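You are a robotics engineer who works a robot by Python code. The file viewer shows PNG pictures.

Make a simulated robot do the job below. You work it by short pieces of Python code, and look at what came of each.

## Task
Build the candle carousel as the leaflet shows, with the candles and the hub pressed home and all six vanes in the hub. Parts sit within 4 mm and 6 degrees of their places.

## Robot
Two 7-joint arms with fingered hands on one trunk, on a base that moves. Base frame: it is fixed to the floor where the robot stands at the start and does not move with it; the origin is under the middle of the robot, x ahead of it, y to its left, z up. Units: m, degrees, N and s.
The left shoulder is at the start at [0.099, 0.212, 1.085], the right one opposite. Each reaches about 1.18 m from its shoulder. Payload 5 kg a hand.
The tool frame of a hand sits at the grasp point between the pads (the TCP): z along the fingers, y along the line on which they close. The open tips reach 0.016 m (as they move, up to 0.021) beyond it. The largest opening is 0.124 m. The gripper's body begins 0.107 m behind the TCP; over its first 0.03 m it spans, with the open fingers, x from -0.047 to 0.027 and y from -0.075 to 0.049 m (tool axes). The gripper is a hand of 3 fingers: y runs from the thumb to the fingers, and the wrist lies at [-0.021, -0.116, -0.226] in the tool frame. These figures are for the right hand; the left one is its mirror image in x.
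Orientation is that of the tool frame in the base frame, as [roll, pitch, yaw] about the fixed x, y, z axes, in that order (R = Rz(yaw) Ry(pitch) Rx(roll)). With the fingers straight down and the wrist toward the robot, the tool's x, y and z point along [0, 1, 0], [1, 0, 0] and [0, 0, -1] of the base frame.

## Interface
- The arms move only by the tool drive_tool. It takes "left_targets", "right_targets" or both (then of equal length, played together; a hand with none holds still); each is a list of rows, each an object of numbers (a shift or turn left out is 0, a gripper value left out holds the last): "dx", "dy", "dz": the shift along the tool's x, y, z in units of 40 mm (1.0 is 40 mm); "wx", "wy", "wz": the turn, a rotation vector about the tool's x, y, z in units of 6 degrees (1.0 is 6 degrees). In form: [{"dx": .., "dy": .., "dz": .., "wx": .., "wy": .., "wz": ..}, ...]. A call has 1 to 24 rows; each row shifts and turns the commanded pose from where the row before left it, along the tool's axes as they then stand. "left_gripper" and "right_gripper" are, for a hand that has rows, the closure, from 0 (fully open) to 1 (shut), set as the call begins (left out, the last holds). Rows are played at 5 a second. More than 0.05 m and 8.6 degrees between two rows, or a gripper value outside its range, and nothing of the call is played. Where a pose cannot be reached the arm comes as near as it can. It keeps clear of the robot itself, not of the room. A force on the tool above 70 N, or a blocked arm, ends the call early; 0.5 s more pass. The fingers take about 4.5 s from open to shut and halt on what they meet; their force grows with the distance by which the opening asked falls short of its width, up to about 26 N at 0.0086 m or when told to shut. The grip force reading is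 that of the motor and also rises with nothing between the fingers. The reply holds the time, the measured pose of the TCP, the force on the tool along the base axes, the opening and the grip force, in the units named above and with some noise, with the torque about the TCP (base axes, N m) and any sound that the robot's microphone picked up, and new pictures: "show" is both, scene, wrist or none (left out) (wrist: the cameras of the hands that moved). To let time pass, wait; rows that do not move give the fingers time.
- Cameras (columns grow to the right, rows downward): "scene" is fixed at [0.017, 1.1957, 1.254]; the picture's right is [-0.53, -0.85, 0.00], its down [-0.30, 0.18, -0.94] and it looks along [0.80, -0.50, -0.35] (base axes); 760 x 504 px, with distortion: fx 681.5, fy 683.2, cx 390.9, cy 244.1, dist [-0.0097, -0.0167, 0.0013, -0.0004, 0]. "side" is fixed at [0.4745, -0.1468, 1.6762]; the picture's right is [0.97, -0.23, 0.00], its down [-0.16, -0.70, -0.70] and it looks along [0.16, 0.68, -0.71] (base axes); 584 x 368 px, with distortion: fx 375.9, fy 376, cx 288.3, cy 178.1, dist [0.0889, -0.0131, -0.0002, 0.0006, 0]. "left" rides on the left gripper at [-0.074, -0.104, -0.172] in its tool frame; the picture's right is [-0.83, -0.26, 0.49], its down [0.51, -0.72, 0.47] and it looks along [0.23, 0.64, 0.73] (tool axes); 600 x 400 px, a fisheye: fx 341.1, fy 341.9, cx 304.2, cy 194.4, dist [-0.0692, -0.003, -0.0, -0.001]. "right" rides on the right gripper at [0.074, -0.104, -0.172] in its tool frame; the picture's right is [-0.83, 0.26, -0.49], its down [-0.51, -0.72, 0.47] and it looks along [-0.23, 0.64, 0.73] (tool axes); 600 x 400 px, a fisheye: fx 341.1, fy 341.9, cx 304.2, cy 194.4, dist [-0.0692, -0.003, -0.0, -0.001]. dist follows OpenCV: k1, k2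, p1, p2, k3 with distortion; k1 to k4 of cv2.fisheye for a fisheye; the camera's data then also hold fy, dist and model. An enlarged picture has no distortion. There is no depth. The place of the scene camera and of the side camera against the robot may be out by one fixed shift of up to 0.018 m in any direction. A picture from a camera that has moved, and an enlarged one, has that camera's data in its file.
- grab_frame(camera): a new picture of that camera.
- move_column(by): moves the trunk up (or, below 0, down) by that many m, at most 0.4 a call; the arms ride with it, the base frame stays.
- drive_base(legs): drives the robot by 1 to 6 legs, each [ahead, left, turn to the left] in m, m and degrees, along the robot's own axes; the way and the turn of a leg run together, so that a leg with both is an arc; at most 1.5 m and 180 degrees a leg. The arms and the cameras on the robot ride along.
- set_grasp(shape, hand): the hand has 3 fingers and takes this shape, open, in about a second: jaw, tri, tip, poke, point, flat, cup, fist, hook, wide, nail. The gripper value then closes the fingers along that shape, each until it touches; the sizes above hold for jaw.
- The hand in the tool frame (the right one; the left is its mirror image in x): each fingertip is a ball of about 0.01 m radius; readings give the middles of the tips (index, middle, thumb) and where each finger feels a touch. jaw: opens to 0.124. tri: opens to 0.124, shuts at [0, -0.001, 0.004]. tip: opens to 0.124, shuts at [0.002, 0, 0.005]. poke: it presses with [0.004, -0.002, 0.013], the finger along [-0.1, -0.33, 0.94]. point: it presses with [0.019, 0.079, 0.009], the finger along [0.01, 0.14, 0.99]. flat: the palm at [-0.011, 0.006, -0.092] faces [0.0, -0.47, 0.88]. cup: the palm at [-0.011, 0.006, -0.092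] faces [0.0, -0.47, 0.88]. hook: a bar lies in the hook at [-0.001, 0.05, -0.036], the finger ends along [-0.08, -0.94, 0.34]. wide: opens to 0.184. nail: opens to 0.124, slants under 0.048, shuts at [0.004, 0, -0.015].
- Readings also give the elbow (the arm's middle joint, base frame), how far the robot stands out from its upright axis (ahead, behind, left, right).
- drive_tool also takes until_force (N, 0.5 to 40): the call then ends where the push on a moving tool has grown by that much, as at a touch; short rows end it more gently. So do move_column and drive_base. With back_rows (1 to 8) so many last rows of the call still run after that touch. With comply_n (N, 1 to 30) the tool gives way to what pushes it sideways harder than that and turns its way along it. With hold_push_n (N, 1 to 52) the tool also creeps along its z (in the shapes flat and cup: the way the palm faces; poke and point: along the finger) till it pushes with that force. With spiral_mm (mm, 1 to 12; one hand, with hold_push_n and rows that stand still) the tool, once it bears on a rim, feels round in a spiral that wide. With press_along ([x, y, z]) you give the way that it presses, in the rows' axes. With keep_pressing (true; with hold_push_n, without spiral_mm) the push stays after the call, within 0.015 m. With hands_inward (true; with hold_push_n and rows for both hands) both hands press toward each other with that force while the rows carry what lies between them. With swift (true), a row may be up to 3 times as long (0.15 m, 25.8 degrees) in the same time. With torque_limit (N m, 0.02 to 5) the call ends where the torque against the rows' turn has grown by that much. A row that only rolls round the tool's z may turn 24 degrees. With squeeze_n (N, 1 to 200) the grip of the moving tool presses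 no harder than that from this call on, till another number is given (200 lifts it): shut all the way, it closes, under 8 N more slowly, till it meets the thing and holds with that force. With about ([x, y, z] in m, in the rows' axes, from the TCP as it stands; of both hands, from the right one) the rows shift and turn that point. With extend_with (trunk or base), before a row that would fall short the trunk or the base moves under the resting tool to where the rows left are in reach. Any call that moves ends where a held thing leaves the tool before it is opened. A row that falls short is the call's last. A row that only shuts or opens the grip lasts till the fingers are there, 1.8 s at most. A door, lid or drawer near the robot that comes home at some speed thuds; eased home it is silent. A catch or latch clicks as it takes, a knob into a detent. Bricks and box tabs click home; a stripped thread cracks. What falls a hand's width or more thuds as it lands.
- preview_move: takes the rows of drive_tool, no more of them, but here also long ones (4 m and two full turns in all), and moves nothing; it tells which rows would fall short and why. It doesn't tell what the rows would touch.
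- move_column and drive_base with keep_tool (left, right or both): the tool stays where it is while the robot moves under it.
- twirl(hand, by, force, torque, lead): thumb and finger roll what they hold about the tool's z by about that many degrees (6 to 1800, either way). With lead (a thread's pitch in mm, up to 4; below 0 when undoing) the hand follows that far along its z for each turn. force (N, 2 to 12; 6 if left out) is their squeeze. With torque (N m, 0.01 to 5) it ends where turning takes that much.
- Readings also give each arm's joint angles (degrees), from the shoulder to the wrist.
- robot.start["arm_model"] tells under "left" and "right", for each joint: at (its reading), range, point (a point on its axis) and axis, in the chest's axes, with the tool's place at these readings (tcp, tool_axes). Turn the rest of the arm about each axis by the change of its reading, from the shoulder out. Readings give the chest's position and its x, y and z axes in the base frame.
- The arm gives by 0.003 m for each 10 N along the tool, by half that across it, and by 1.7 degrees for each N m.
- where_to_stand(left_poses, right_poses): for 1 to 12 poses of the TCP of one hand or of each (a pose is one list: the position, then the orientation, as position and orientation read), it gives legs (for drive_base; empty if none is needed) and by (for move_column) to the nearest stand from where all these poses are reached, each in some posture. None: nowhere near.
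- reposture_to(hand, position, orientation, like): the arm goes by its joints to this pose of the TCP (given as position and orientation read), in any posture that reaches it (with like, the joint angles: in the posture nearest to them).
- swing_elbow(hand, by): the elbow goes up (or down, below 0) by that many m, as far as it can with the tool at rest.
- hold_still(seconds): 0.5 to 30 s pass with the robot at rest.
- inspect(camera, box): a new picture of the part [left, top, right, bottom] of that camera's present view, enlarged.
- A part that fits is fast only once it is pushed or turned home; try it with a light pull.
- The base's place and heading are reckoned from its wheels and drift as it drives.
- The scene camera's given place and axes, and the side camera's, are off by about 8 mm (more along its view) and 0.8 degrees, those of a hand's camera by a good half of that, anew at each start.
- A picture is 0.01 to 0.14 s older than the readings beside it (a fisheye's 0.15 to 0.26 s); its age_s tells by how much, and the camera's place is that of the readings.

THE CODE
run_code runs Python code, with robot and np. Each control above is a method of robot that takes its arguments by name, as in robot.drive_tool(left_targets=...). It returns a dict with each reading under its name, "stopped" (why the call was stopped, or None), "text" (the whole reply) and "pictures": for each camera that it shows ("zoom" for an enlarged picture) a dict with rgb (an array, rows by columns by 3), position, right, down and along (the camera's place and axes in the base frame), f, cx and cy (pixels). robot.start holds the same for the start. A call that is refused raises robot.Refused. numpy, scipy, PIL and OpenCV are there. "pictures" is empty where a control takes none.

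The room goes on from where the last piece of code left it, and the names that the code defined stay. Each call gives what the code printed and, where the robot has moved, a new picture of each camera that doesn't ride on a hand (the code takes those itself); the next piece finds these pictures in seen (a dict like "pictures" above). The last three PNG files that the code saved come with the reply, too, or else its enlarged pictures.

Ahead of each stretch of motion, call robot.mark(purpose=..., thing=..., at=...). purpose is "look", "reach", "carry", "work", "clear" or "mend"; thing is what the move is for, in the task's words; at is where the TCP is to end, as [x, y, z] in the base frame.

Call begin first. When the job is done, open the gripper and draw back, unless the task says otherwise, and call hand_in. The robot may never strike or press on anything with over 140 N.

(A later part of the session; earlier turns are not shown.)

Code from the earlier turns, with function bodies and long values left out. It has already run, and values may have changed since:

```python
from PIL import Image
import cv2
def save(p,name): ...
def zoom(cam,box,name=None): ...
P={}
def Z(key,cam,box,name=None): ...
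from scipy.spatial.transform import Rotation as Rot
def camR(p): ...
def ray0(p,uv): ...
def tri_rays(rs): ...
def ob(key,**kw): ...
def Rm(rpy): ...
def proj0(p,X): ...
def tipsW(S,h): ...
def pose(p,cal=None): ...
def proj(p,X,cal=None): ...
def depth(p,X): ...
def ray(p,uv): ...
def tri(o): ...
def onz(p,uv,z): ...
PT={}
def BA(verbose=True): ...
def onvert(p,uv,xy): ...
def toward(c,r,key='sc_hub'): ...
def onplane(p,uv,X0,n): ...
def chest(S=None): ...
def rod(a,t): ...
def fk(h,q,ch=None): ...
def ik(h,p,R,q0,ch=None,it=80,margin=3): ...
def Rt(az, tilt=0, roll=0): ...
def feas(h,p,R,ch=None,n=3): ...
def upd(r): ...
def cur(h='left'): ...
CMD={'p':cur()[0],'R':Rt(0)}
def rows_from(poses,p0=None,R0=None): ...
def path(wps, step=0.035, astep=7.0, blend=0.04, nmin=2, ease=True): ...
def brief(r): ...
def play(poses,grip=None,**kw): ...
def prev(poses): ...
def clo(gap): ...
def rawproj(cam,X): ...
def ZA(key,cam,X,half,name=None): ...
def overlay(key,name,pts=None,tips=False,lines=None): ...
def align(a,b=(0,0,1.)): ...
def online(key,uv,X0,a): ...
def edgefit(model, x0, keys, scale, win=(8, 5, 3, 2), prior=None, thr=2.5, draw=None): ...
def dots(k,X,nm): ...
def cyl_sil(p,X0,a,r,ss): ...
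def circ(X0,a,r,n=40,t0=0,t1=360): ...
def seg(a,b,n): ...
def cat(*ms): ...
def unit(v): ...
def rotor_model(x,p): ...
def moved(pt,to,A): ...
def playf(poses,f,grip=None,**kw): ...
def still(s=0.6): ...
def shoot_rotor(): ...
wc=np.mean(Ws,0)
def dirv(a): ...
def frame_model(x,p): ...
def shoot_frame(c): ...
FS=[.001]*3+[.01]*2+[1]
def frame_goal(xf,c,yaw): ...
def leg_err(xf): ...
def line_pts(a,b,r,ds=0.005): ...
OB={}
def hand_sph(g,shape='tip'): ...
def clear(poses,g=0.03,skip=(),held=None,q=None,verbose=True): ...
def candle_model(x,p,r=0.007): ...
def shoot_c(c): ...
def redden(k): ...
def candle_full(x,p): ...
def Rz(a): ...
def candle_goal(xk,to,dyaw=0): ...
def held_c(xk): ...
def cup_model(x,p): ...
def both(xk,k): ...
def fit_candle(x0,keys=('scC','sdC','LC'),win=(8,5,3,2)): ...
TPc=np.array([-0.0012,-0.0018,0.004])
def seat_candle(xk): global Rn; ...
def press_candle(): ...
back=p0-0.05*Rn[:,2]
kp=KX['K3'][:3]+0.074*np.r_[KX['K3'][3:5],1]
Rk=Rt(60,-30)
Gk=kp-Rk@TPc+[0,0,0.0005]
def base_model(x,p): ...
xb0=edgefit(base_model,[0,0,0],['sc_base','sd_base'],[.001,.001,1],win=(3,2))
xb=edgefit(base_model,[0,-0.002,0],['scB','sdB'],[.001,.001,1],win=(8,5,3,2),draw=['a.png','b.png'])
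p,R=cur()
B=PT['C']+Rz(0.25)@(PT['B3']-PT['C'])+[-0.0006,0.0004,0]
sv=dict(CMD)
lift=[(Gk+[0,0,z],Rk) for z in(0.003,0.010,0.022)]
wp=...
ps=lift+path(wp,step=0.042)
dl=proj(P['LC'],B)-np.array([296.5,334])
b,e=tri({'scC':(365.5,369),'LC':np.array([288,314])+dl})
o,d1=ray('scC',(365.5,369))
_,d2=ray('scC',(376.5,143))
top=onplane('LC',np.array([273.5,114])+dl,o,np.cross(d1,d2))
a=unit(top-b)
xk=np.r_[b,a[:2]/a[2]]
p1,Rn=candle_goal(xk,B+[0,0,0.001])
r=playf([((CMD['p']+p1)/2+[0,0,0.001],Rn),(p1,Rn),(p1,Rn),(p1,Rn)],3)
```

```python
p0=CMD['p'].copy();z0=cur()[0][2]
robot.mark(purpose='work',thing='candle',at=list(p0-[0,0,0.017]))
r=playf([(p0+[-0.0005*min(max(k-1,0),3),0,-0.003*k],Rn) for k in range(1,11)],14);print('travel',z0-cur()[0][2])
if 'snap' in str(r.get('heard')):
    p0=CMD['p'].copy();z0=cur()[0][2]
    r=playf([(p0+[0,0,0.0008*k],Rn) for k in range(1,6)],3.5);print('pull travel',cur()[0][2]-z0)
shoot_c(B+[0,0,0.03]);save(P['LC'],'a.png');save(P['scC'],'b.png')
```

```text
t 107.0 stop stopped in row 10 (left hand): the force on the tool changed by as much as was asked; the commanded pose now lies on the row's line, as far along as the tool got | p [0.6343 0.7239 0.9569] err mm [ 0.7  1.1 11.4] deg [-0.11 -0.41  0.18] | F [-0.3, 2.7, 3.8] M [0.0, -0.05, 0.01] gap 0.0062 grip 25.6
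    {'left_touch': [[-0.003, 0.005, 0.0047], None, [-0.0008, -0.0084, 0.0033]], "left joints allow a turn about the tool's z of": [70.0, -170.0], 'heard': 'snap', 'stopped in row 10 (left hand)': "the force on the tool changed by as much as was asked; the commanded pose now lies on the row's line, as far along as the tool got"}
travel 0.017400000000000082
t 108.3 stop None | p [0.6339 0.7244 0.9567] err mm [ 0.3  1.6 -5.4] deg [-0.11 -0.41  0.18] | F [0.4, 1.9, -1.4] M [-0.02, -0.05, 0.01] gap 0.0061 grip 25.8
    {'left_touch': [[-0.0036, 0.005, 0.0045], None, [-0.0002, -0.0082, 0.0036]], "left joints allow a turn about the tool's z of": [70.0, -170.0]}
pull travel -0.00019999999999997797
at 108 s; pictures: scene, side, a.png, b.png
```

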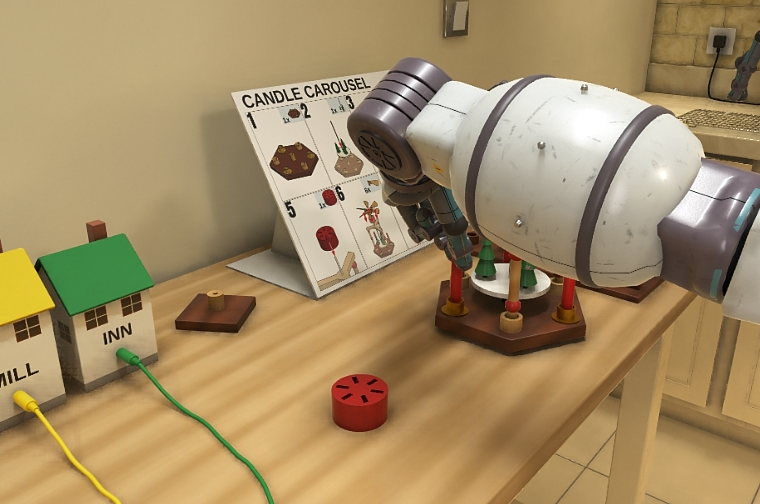

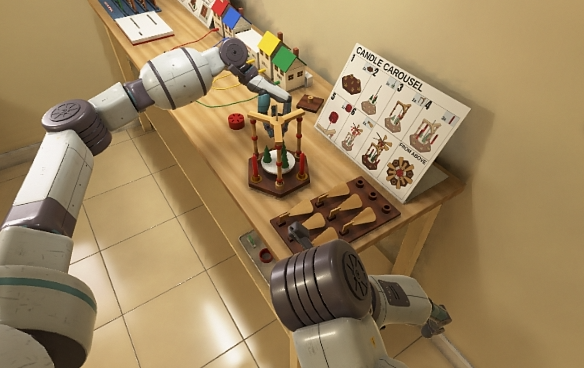

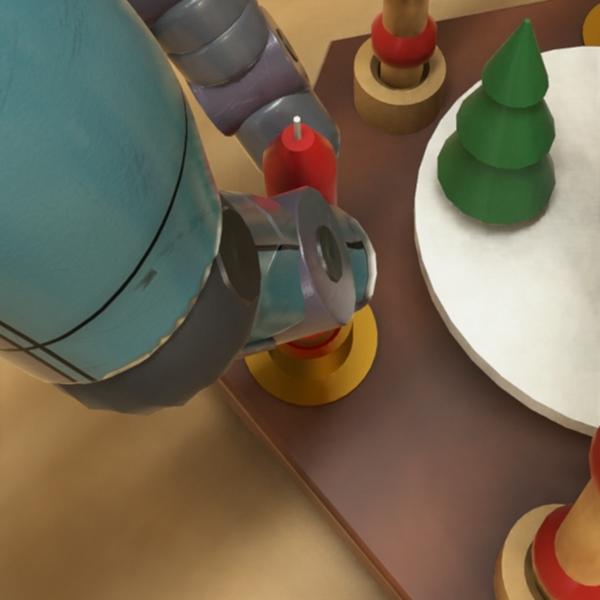

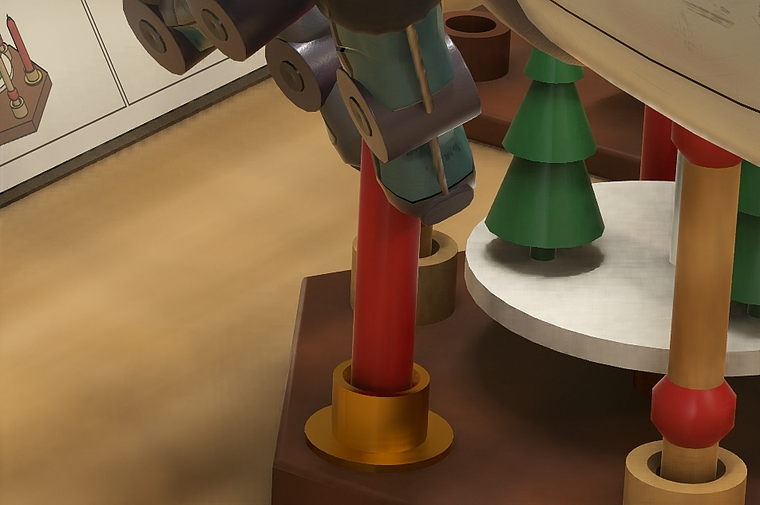

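```python
OB['C3']=line_pts(np.r_[B[:2],0.89],np.r_[B[:2],0.976],0.007)
p0=CMD['p']+[-0.0005,0.001,-0.0025];back=p0-0.06*Rn[:,2]+[0,0.008,0]
robot.mark(purpose='clear',thing='candle',at=list(back))
sv=CMD['p'];CMD['p']=p0;ps=[(p0,Rn)]*5+path([(back,Rn),((0.60,0.84,1.02),Rt(10,-15))],step=0.022,blend=0.02);CMD['p']=sv
clear(ps,0.034)
r=play(ps,grip=clo(0.036))
def rectify(key,O,ex,ey,w,h,res):
    xs,ys=np.meshgrid(np.arange(int(w/res))*res,np.arange(int(h/res))*res);X=O+xs[...,None]*ex+ys[...,None]*ey
    uv=proj(P[key],X).astype(np.float32);return cv2.remap(P[key]['rgb'],uv[...,0],uv[...,1],cv2.INTER_CUBIC)
ex=unit(PT['G41']-PT['G21']);ey=unit(PT['G41']-PT['G40']);ey=unit(ey-ex*(ey@ex))
ZA('sdL','side',PT['G31']+ex*0.05+ey*0.07,35);ZA('scL','scene',PT['G31']+ex*0.05+ey*0.07,50)
Image.fromarray(np.hstack([rectify(k,PT['G31'],ex,ey,0.1,0.13,0.0002) for k in('sdL','scL')])).save('a.png')
ZA('sdL','side',PT['G21']+ex*0.05+ey*0.07,45);ZA('scL','scene',PT['G21']+ex*0.05+ey*0.07,65)
Image.fromarray(np.hstack([rectify(k,PT['G21'],ex,ey,0.1,0.13,0.0002) for k in('sdL','scL')])).save('b.png')
ZA('scL','scene',PT['G21']-ex*0.025+ey*0.02,40);Image.fromarray(rectify('scL',PT['G21']-ex*0.05,ex,ey,0.05,0.04,0.00007)).save('c.png')
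```

```text
{'frame': (27, 0, 5), 'trees': (30, 0, 0), 'C3': (7, 0, 0)} q [  4.  86.  58.  70.  99. -79.  -8.] elbow [0.11 0.69 1.07]
t 111.7 stop None | p [0.5997 0.8402 1.0167] err mm [-0.3  0.2 -3.3] deg [ 0.02 -0.1  -0.07] | F [-0.6, 0.8, 0.6] M [0.02, -0.03, 0.0] gap 0.0383 grip 0.0
    {"left joints allow a turn about the tool's z of": [70.0, -160.0]}
at 112 s; pictures: scene, side, a.png, b.png, c.png
```

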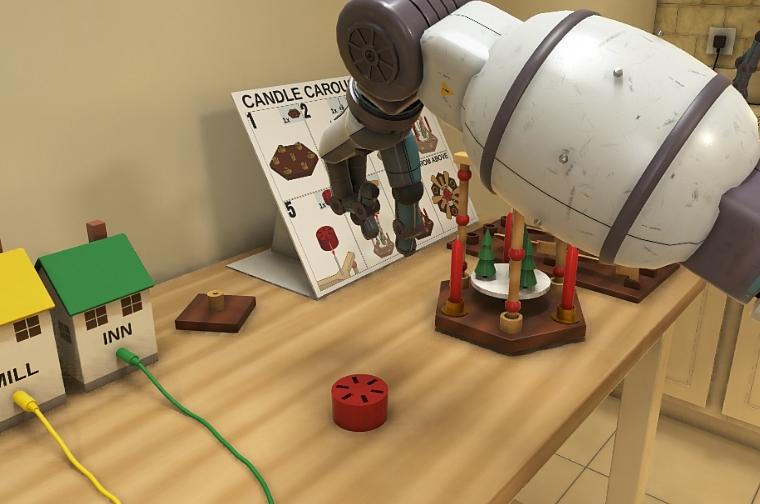

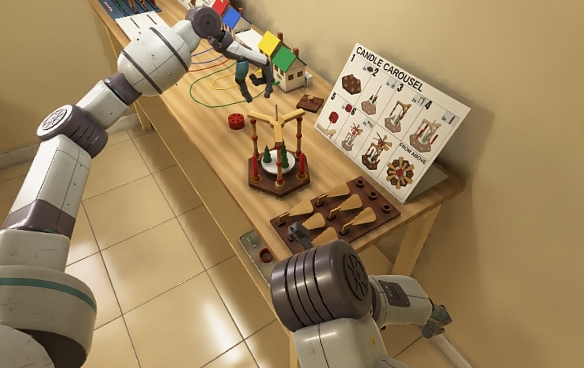

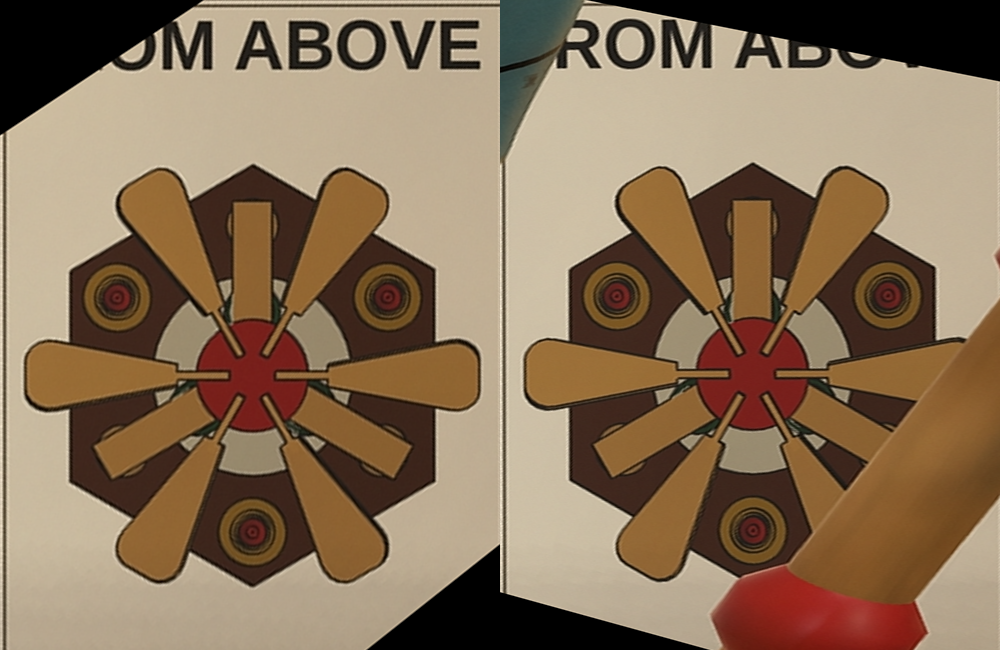

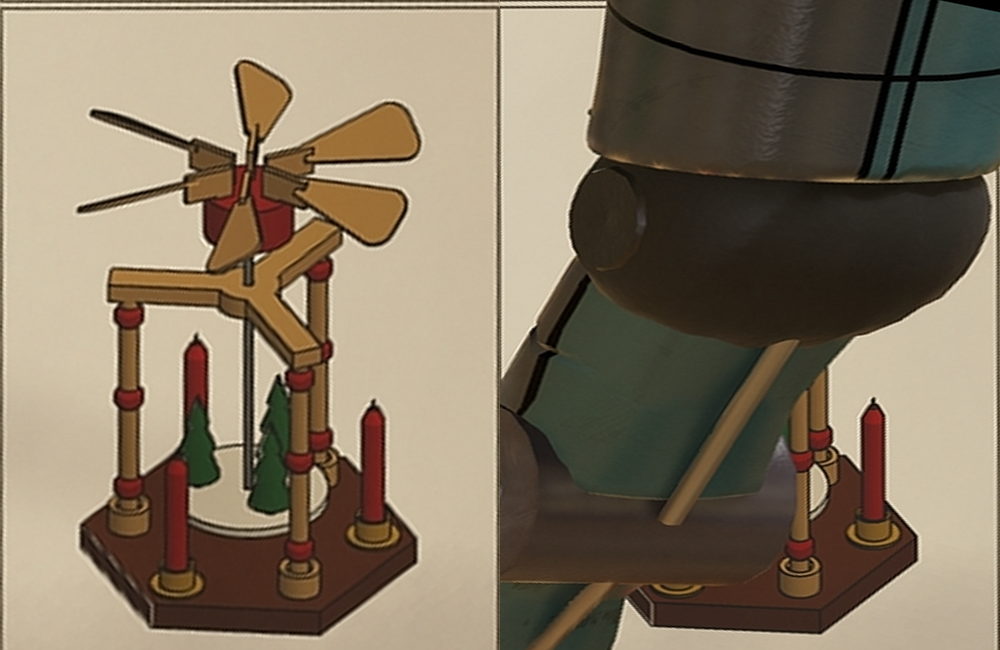

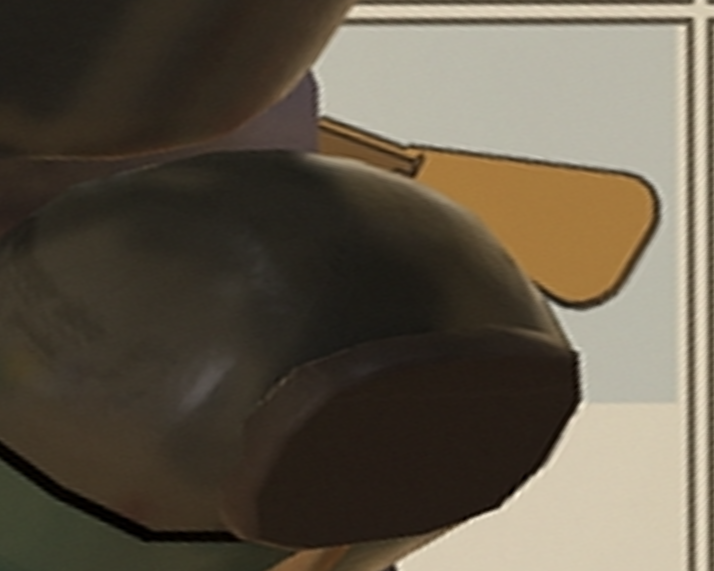

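```python
ZA('sdT','side',np.r_[wc[:2],1.0],75,'a.png');ZA('scT','scene',np.r_[wc[:2],0.94],110,'b.png');ZA('LT','left',np.r_[wc[:2],1.0],90,'c.png');
```

```text
at 112 s; pictures: a.png, b.png, c.png
```

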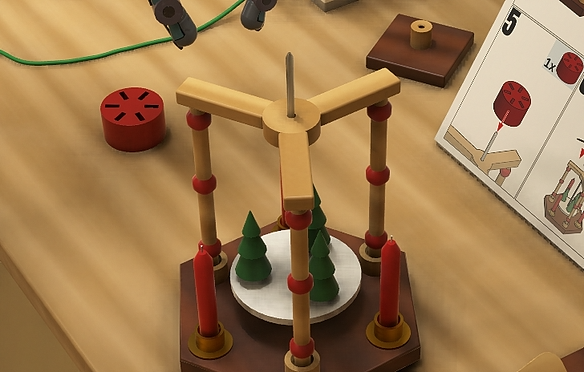

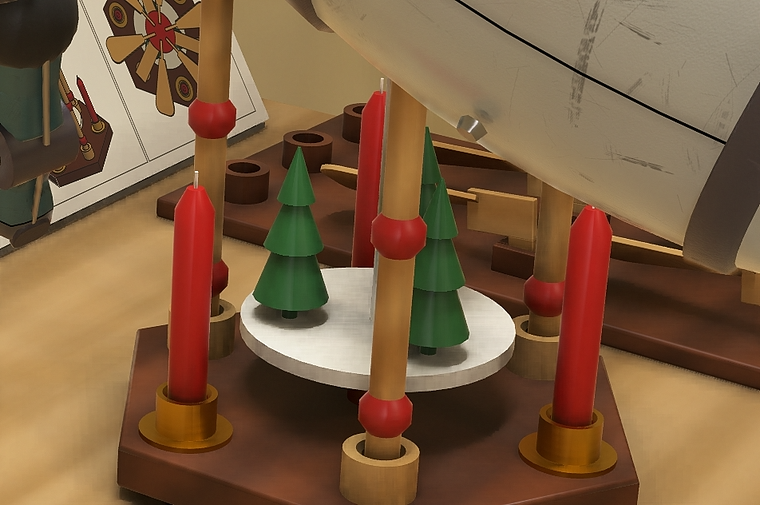

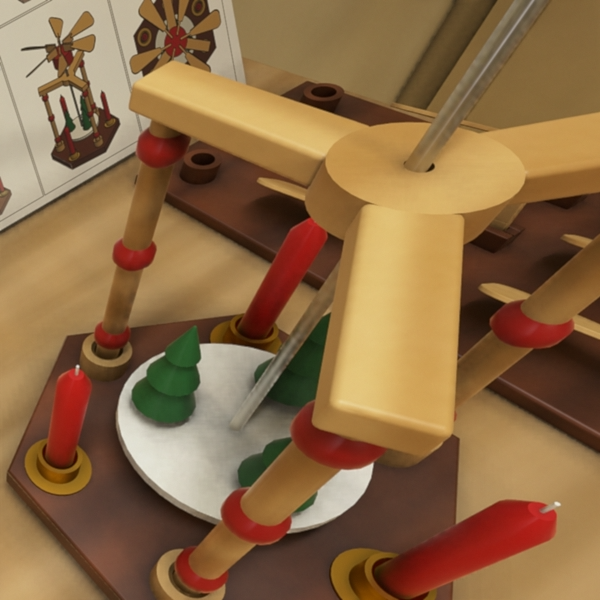

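```python
tt=[tri({'scT':a,'sdT':b})[0] for a,b in [((300,145),(314,180)),((442,176),(249,209)),((427,125),(320,230))]]
tc=np.mean(tt,0);taz=[np.degrees(np.arctan2(t[1]-tc[1],t[0]-tc[0])) for t in tt];print(tc,taz)
print('wicks',tri({'scT':(382,78),'sdT':(391,235)})[0],onvert('scT',(196.5,171),B),onvert('sdT',(200,243),PT['B2']))
tyaw=np.mean(np.array(taz)%120)
Rh=Rt(20);THub=np.array([0.002,-0.001,0.004]);Gh=np.r_[0.5266,0.9146,0.877]-Rh@THub
robot.mark(purpose='reach',thing='hub',at=list(Gh))
r=upd(robot.set_grasp(shape='jaw',hand='left'))
ps=path([(Gh+[0.005,-0.005,0.07],Rh),(Gh,Rh)],step=0.025);clear(ps,0.1)
r=play(ps+[ps[-1]],grip=clo(0.076));print(r['left_fingertips'],r['left_elbow'])
ZA('scH','scene',Gh,90);overlay('scH','a.png',{'H':PT['H']},True)
ZA('LH','left',Gh,90);overlay('LH','b.png',{'H':PT['H']},True)
```

```text
[0.6184 0.6453 0.9817] [np.float64(51.26586017370647), np.float64(172.46594927968763), np.float64(-66.64182257889674)]
wicks [0.6788 0.5968 0.9835] (np.float64(0.9835), np.float64(0.0006)) (np.float64(0.9861), np.float64(-0.0017))
{} q [  2.  72.  58.  80.  75. -72.  -6.] elbow [0.05 0.68 0.97]
t 115.3 stop None | p [0.5283 0.9137 0.8783] err mm [ 0.1  0.6 -2.7] deg [ 0.13 -0.06 -0.1 ] | F [-1.0, 0.1, -0.3] M [0.0, 0.06, -0.04] gap 0.0759 grip 0.0
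    {"left joints allow a turn about the tool's z of": [90.0, -180.0]}
[[-0.0078, 0.0475, 0.0054], [0.0141, 0.0481, 0.0045], [-0.0003, -0.0483, 0.0047]] [0.046, 0.6772, 0.9773]
scH H [377.8 227.2]; scH tip [255.9 201. ]; scH tip [191.5 234.9]; scH tip [540.7 358.3]; 
LH H [272.7 272.4]; LH tip [297.6 104.6]; LH tip [221.3 147.6]; LH tip [396.6 516.9];
at 115 s; pictures: scene, side, a.png, b.png
```

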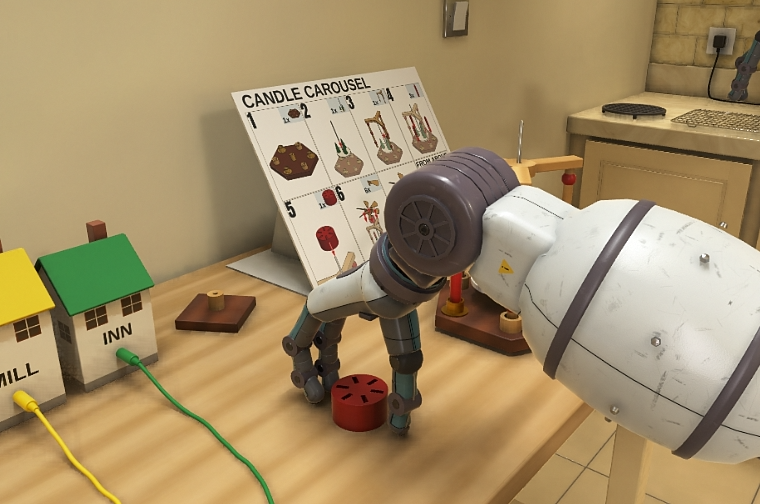

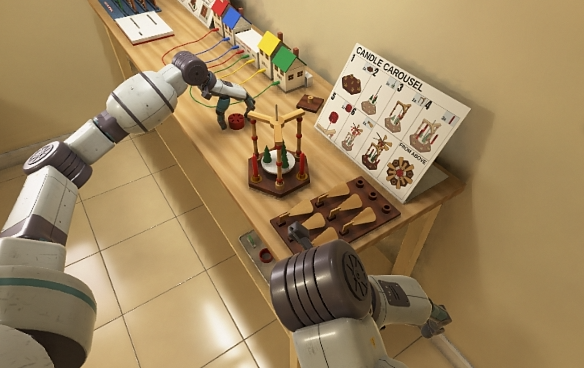

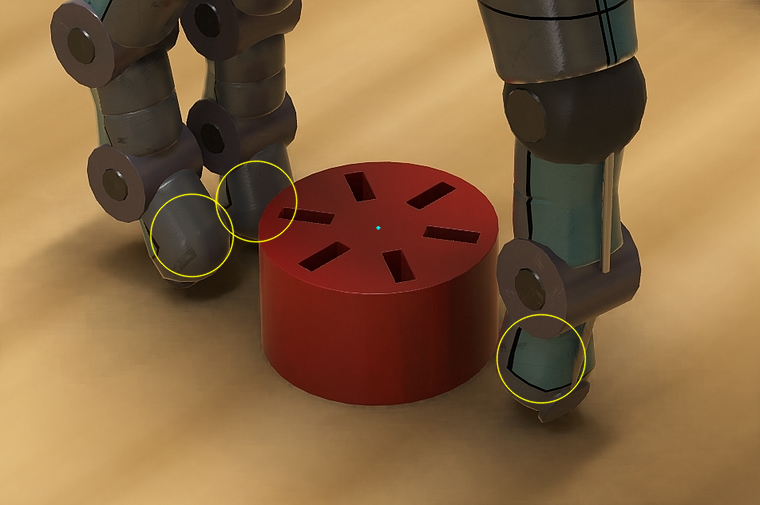

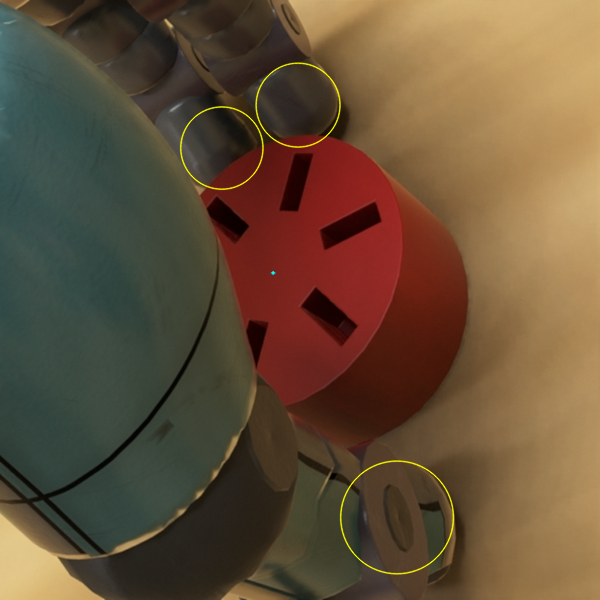

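```python
g=Gh+[0,0,0.002]
r=play([(g,Rh)]*5,grip=1.0);print(r['left_fingertips'])
assert r['left_finger_gap']>0.04
SLOT=(0.0175,0.0127,0.0046)
def hubR(x): return Rot.from_rotvec([x[3],x[4],0]).as_matrix()@Rz(x[5])
def slot_edges(x,i,nl=6,ns=2):
    R=hubR(x)@Rz(60*i);c,l,w=SLOT;f=lambda a,b:x[:3]+R@np.array([c+a*l/2,b*w/2,0])
    return cat(seg(f(-.9,1),f(.9,1),nl),seg(f(-.9,-1),f(.9,-1),nl),seg(f(1,-.8),f(1,.8),ns),seg(f(-1,-.8),f(-1,.8),ns))
def hub_model(x,p):
    R=hubR(x);a=R[:,2];o,_=pose(p);v=align((0,0,1.),a).T@(o-x[:3]);t=np.degrees(np.arctan2(v[1],v[0]))
    ms=[circ(x[:3],a,0.028,60),cyl_sil(p,x[:3],a,0.028,np.linspace(-0.027,-0.003,10)),circ(x[:3]-a*0.03,a,0.028,24,t-72,t+78)]
    if p['cam']!='scene': ms+=[slot_edges(x,i) for i in range(6)]
    return cat(*ms)
def shoot_h(c):
    ZA('scH','scene',c,64);ZA('sdH','side',c,49);ZA('LH','left',c,70)
xh=np.r_[0.5266,0.9146,0.8903,0,0,46.1];shoot_h(xh[:3]-[0,0,.01])
xh=edgefit(hub_model,xh,['scH','sdH'],FS,win=(8,5,3,2));print(xh)
hyaw=tyaw+30-60;sc_=np.array([0.6184,0.6452])
robot.mark(purpose='carry',thing='hub',at=[sc_[0],sc_[1],1.118])
wp=[frame_goal(xh,xh[:3]+[0,0,0.05],xh[5]),frame_goal(xh,[0.56,0.82,1.15],xh[5]-12),frame_goal(xh,[0.612,0.665,1.20],hyaw),frame_goal(xh,np.r_[sc_,1.175],hyaw),frame_goal(xh,np.r_[sc_,1.156],hyaw)]
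ps=path(wp,step=0.035);print(len(ps));clear(ps,0.056,held=np.array([[0.002,0,0.002,0.03]]))
r=play(ps+[ps[-1]]*3);print(r['left_fingertips'])
xh=np.r_[sc_,1.156,0,0,hyaw];shoot_h(xh[:3]-[0,0,.025])
xh=edgefit(hub_model,xh,['scH','sdH'],FS,win=(12,8,5,3,2),draw=['a.png','b.png']);print(xh);dots('LH',hub_model(xh,P['LH'])[0],'c.png')
```

```text
t 116.8 stop None | p [0.5285 0.9117 0.8789] err mm [ 0.3 -1.4 -4.1] deg [ 0.13 -0.06 -0.1 ] | F [0.1, 0.3, -0.2] M [-0.02, 0.01, 0.01] gap 0.05 grip 26.2
    {'left_mean force': [0.31, 0.1, 0.02], 'left_touch': [[-0.0073, 0.0258, 0.0047], [0.0126, 0.0257, 0.0042], [-0.0001, -0.0292, 0.0026]], 'right_mean force': [-0.15, -0.23, 0.12], "left joints allow a turn about the tool's z of": [90.0, -180.0]}
[[-0.009, 0.0336, 0.0054], [0.0145, 0.0315, 0.0055], [0.0003, -0.0366, 0.0025]]
fit: n [85, 200] med|r| [0.32, 0.24]
[ 0.5259  0.9147  0.891  -0.0035 -0.0052 46.083 ]
17
{'frame': (37, 16, 19), 'shaft': (-3, 16, 19)} q [  3.  93.  68.  94.  93. -88.   4.] elbow [0.14 0.69 1.12]
t 121.1 stop None | p [0.6163 0.6429 1.1436] err mm [-3.5  0.1 -4.4] deg [-0.09 -0.01  0.02] | F [0.2, -0.6, -0.9] M [0.0, 0.0, -0.02] gap 0.0456 grip 25.6
    {'left_mean force': [0.13, -0.03, -0.42], 'left_touch': [[-0.0071, 0.0271, 0.0052], [0.0138, 0.0244, 0.0039], [0.0, -0.0277, 0.0029]], 'right_mean force': [0.09, 0.42, -0.1], "left joints allow a turn about the tool's z of": [90.0, -180.0]}
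[[-0.009, 0.0336, 0.0054], [0.0155, 0.0321, 0.0049], [-0.0002, -0.0355, 0.0029]]
fit: n [75, 196] med|r| [0.43, 0.21]
[ 0.6162  0.6455  1.1559  0.0015  0.0057 23.7132]
at 121 s; pictures: scene, side, a.png, b.png, c.png
```

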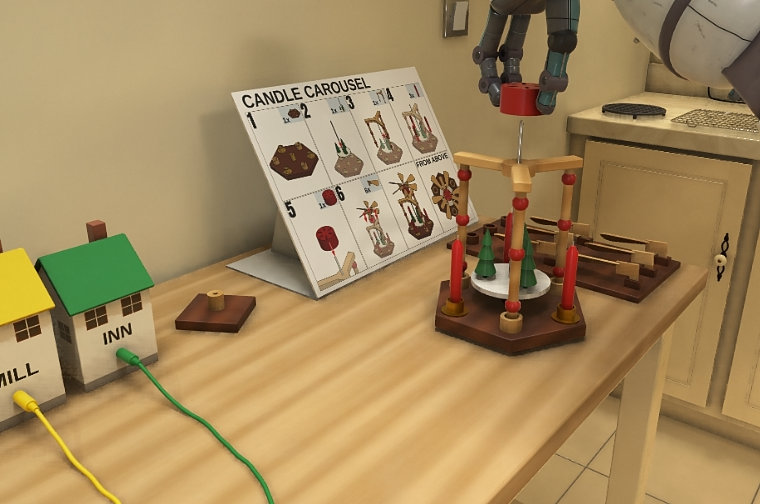

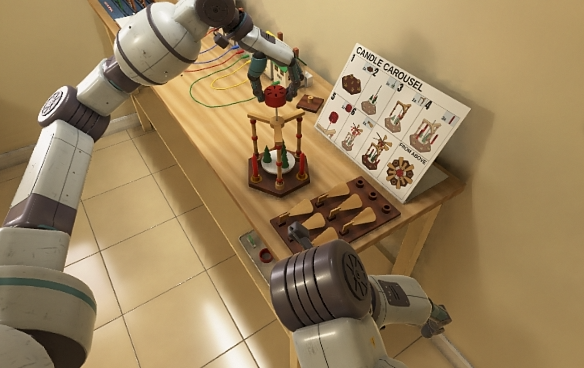

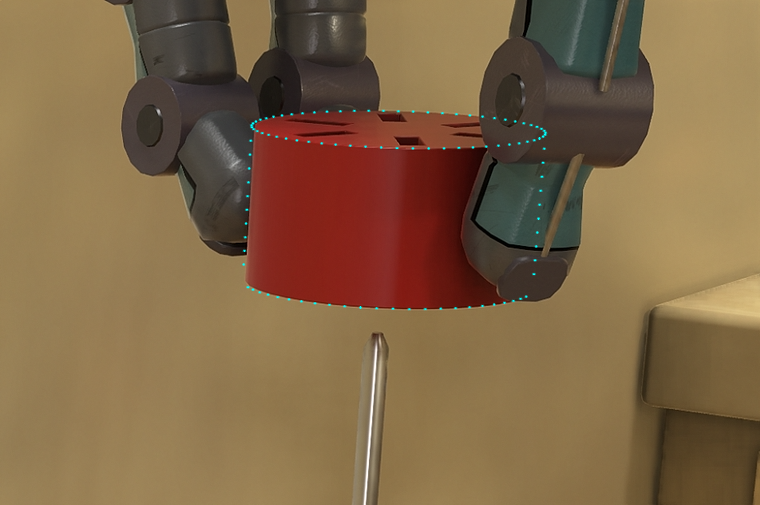

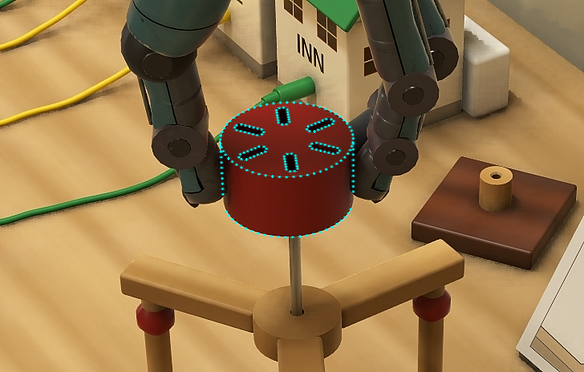

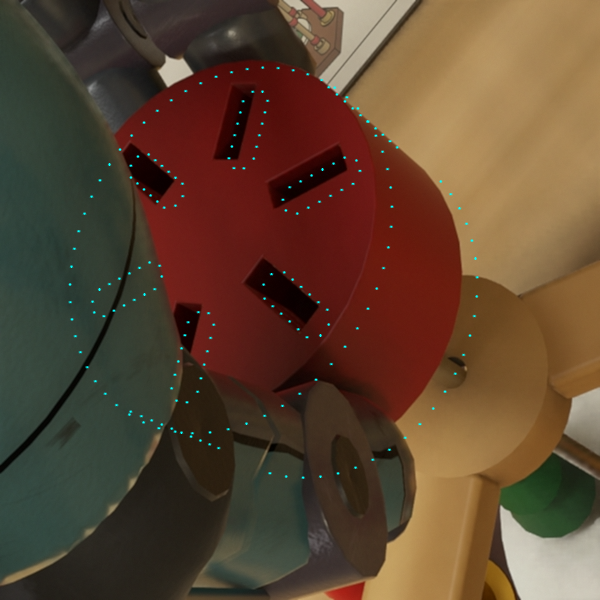

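```python
o,d1=ray('sdH',(294.5,240));_,d2=ray('sdH',(296.5,310));st=onplane('scH',(377,333),o,np.cross(d1,d2));print(st)
assert np.linalg.norm(st[:2]-sc_)<0.003
p1,Rn=frame_goal(xh,np.r_[st[:2],1.149],hyaw)
zh=xh[2]-cur()[0][2]
robot.mark(purpose='work',thing='hub',at=list(p1-[0,0,0.02]))
r=playf([(p1+[0,0,0.003],Rn),(p1,Rn)]+[(p1-[0,0,0.0025*k],Rn) for k in range(1,12)],4);print('hub top',cur()[0][2]+zh,r['left_fingertips'])
xh=np.r_[st[:2],cur()[0][2]+zh,0,0,hyaw];shoot_h(xh[:3]-[0,0,.025])
xh=edgefit(hub_model,xh,['scH','sdH'],FS,win=(12,8,5,3,2),draw=['a.png','b.png']);print(xh)
```

```text
[0.6183 0.645  1.1159]
t 123.7 stop stopped in row 10 (left hand): the force on the tool changed by as much as was asked; the commanded pose now lies on the row's line, as far along as the tool got | p [0.6226 0.6435 1.1214] err mm [0.7 1.3 7.8] deg [-0.22  0.14  0.07] | F [-0.1, 0.1, 0.9] M [0.04, 0.12, 0.04] gap 0.0452 grip 25.9
    {'left_touch': [[-0.0071, 0.0274, 0.005], [0.0134, 0.0243, 0.0043], [0.0015, -0.0283, 0.003]], "left joints allow a turn about the tool's z of": [120.0, -200.0], 'heard': 'snap', 'stopped in row 10 (left hand)': "the force on the tool changed by as much as was asked; the commanded pose now lies on the row's line, as far along as the tool got"}
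hub top 1.133706935013377 [[-0.009, 0.0336, 0.0054], [0.0155, 0.0321, 0.0049], [0.0014, -0.0349, 0.0027]]
fit: n [76, 194] med|r| [0.44, 0.22]
[ 0.6215  0.6458  1.1341 -0.0032  0.0143 21.4698]
at 124 s; pictures: scene, side, a.png, b.png
```

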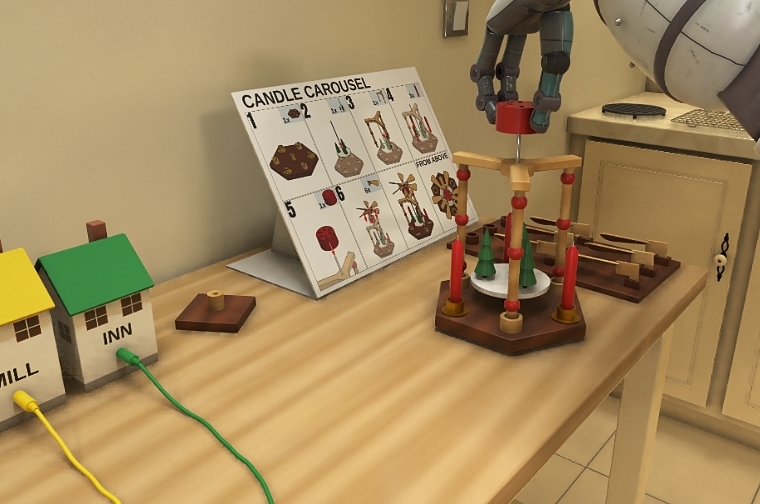

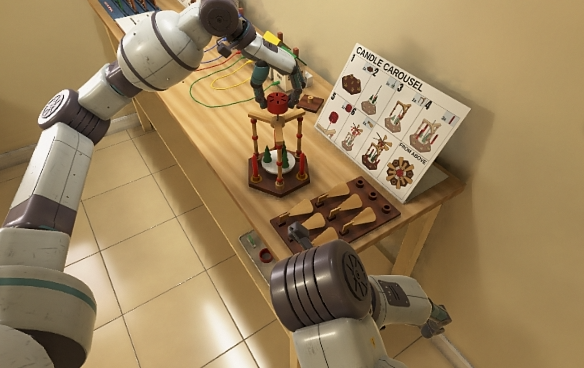

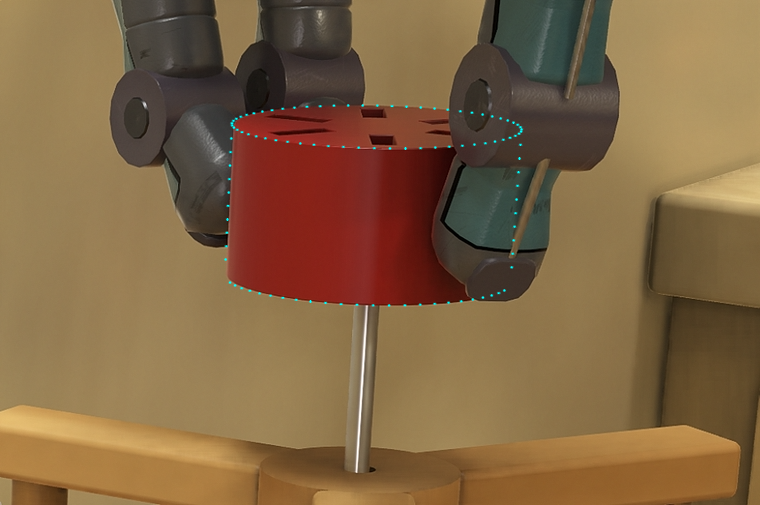

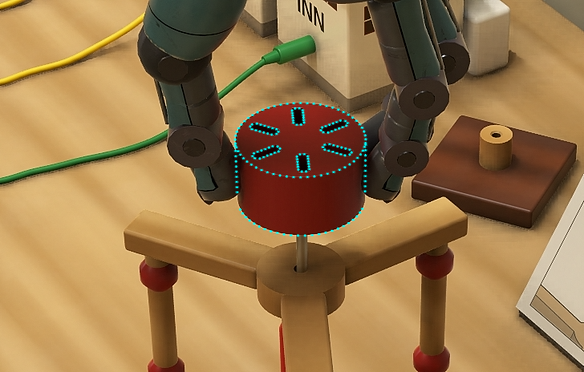

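```python
p0=CMD['p'].copy()
r=playf([(p0+[-0.002,-0.0005,-0.0015*k],Rn) for k in range(1,9)],12);print('hub top',cur()[0][2]+zh)
def disc_z():
    shoot_rotor();m=lambda x,p:circ(x[:3],np.array([0,0,1.]),0.05,80)
    return edgefit(m,[0.6184,0.6455,0.916],['sc6','sd6'],[.001]*3,win=(5,3,2),draw=['c.png'])
print('disc',disc_z())
shoot_h(xh[:3]-[0,0,.025]);xh=edgefit(hub_model,xh,['scH','sdH'],FS,win=(12,8,5,3,2));print(xh)
p0=CMD['p'].copy();z0=cur()[0][2]
r=playf([(p0+[0,0,0.0012*k],Rn) for k in range(1,5)],6);print('pull travel',cur()[0][2]-z0)
print('disc',disc_z())
shoot_h(xh[:3]-[0,0,.025]);xh=edgefit(hub_model,xh+[0,0,cur()[0][2]-z0,0,0,0],['scH','sdH'],FS,win=(12,8,5,3,2),draw=['a.png','b.png']);print(xh)
```

```text
t 125.9 stop stopped in row 8 (left hand): the force on the tool changed by as much as was asked; the commanded pose now lies on the row's line, as far along as the tool got | p [0.6212 0.6412 1.12  ] err mm [ 1.3 -0.5  6.2] deg [ 0.04 -0.39 -0.03] | F [-0.4, 0.5, 3.2] M [0.03, 0.01, 0.01] gap 0.0456 grip 25.8
    {'left_touch': [[-0.0068, 0.0266, 0.0044], [0.0137, 0.025, 0.0043], [0.0009, -0.0281, 0.0033]], "left joints allow a turn about the tool's z of": [140.0, -190.0], 'stopped in row 8 (left hand)': "the force on the tool changed by as much as was asked; the commanded pose now lies on the row's line, as far along as the tool got"}
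hub top 1.1323069350133772
fit: n [66, 74] med|r| [0.38, 0.3]
disc [0.6181 0.6452 0.915 ]
fit: n [75, 194] med|r| [0.42, 0.23]
[ 0.6185  0.643   1.1341  0.0059  0.0033 22.0221]
t 127.0 stop None | p [0.6209 0.643  1.1233] err mm [ 0.9  1.3 -5.9] deg [-0.14 -0.17 -0.03] | F [-0.7, 0.3, -2.0] M [0.01, 0.02, 0.01] gap 0.0453 grip 26.3
    {'left_touch': [[-0.0069, 0.0265, 0.0046], [0.0129, 0.0247, 0.0035], [-0.001, -0.0279, 0.0036]], "left joints allow a turn about the tool's z of": [120.0, -190.0]}
pull travel 0.0032999999999998586
fit: n [67, 73] med|r| [0.24, 0.22]
disc [0.6183 0.6456 0.9173]
fit: n [75, 194] med|r| [0.52, 0.25]
[ 0.6192  0.6448  1.1365 -0.0004  0.0056 23.0376]
at 127 s; pictures: scene, side, c.png, a.png, b.png
```

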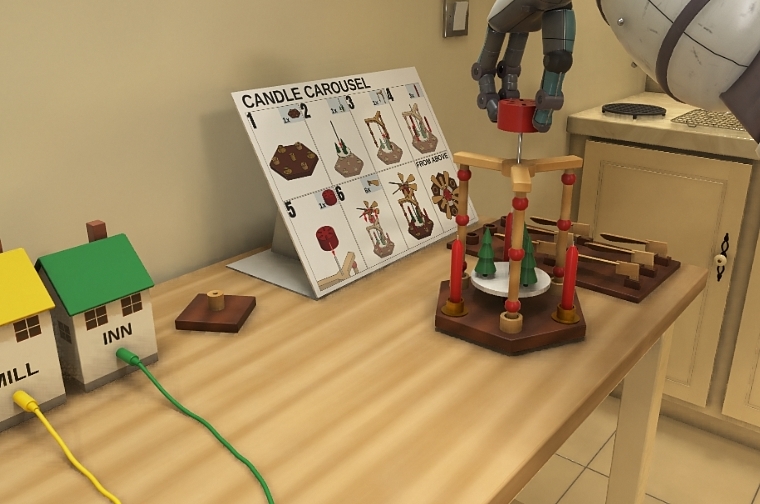

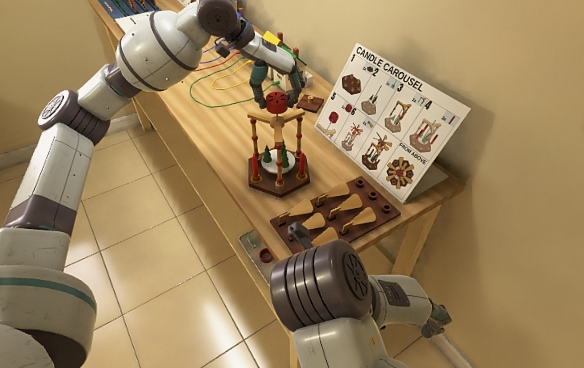

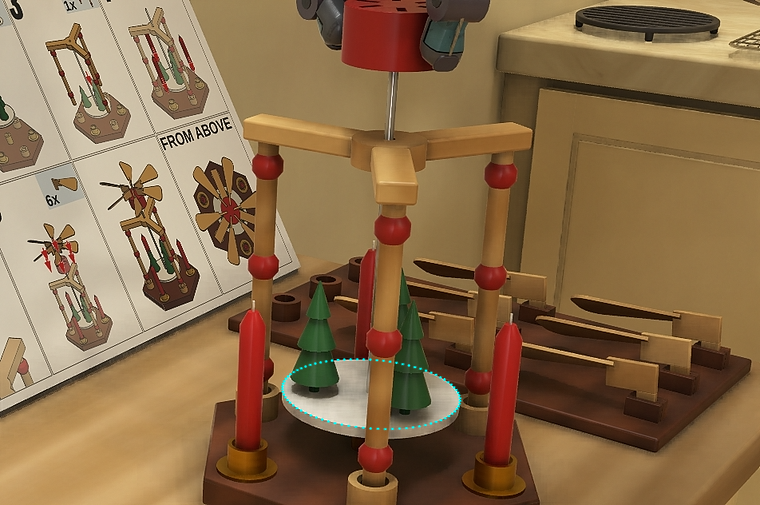

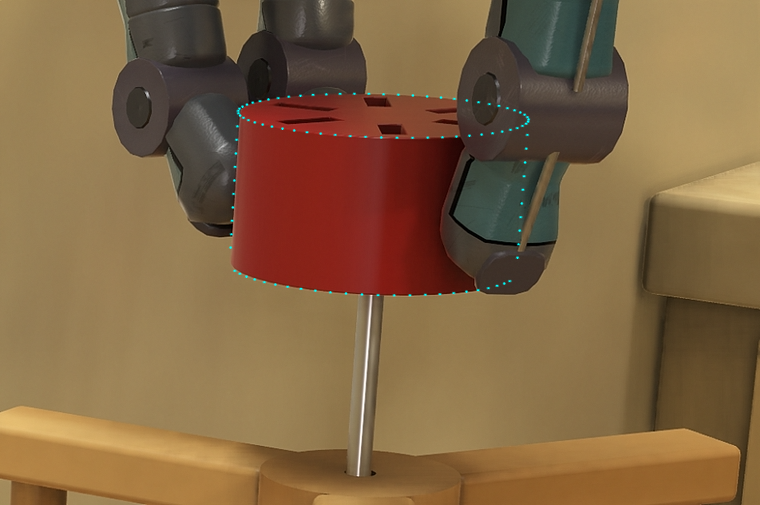

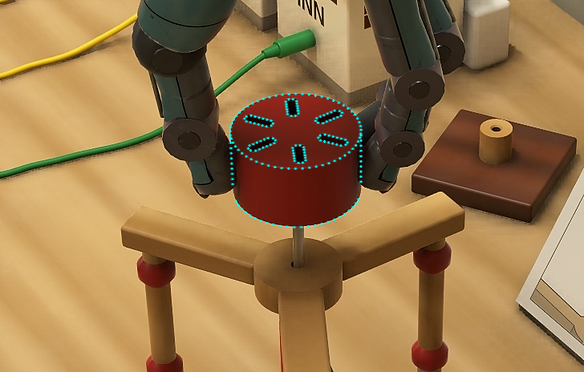

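```python
p0=CMD['p'].copy()
r=playf([(p0+[-0.0007,0.0005,-0.0015*k],Rn) for k in range(1,6)],2.5)
p0=CMD['p'].copy();up=p0+[0.01,-0.02,0.075]
robot.mark(purpose='clear',thing='hub',at=list(up))
r=play([(p0,Rn)]*5+path([(p0+[0,0,0.04],Rn),(up,Rt(5))],step=0.02,blend=0.015),grip=clo(0.08))
shoot_h(np.array([0.6184,0.6452,1.12]));xh=edgefit(hub_model,np.r_[0.6184,0.6452,1.134,0,0,22.5],['scH','sdH'],FS,win=(12,8,5,3,2),draw=['a.png','b.png']);print(xh)
print('disc',disc_z())
```

```text
t 128.4 stop stopped in row 4 (left hand): the force on the tool changed by as much as was asked; the commanded pose now lies on the row's line, as far along as the tool got | p [0.6204 0.6428 1.1209] err mm [ 1.1  0.6 -0.8] deg [-0.04 -0.18 -0.03] | F [-0.1, 0.0, -0.3] M [0.02, 0.02, -0.03] gap 0.0452 grip 25.7
    {'left_touch': [[-0.007, 0.0269, 0.0052], [0.0131, 0.0246, 0.0038], [-0.0012, -0.0276, 0.003]], "left joints allow a turn about the tool's z of": [140.0, -190.0], 'stopped in row 4 (left hand)': "the force on the tool changed by as much as was asked; the commanded pose now lies on the row's line, as far along as the tool got"}
t 132.2 stop None | p [0.6298 0.6225 1.1953] err mm [ 0.5  0.3 -6.5] deg [-0.3  -0.03 -0.  ] | F [-0.7, 0.0, 0.5] M [0.0, -0.04, 0.0] gap 0.0807 grip 0.1
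    {"left joints allow a turn about the tool's z of": [100.0, -150.0]}
fit: n [104, 198] med|r| [0.54, 0.19]
[ 0.6188  0.6448  1.1341  0.0028  0.0014 22.2505]
fit: n [68, 77] med|r| [0.21, 0.24]
disc [0.6179 0.6457 0.915 ]
at 132 s; pictures: scene, side, a.png, b.png, c.png
```

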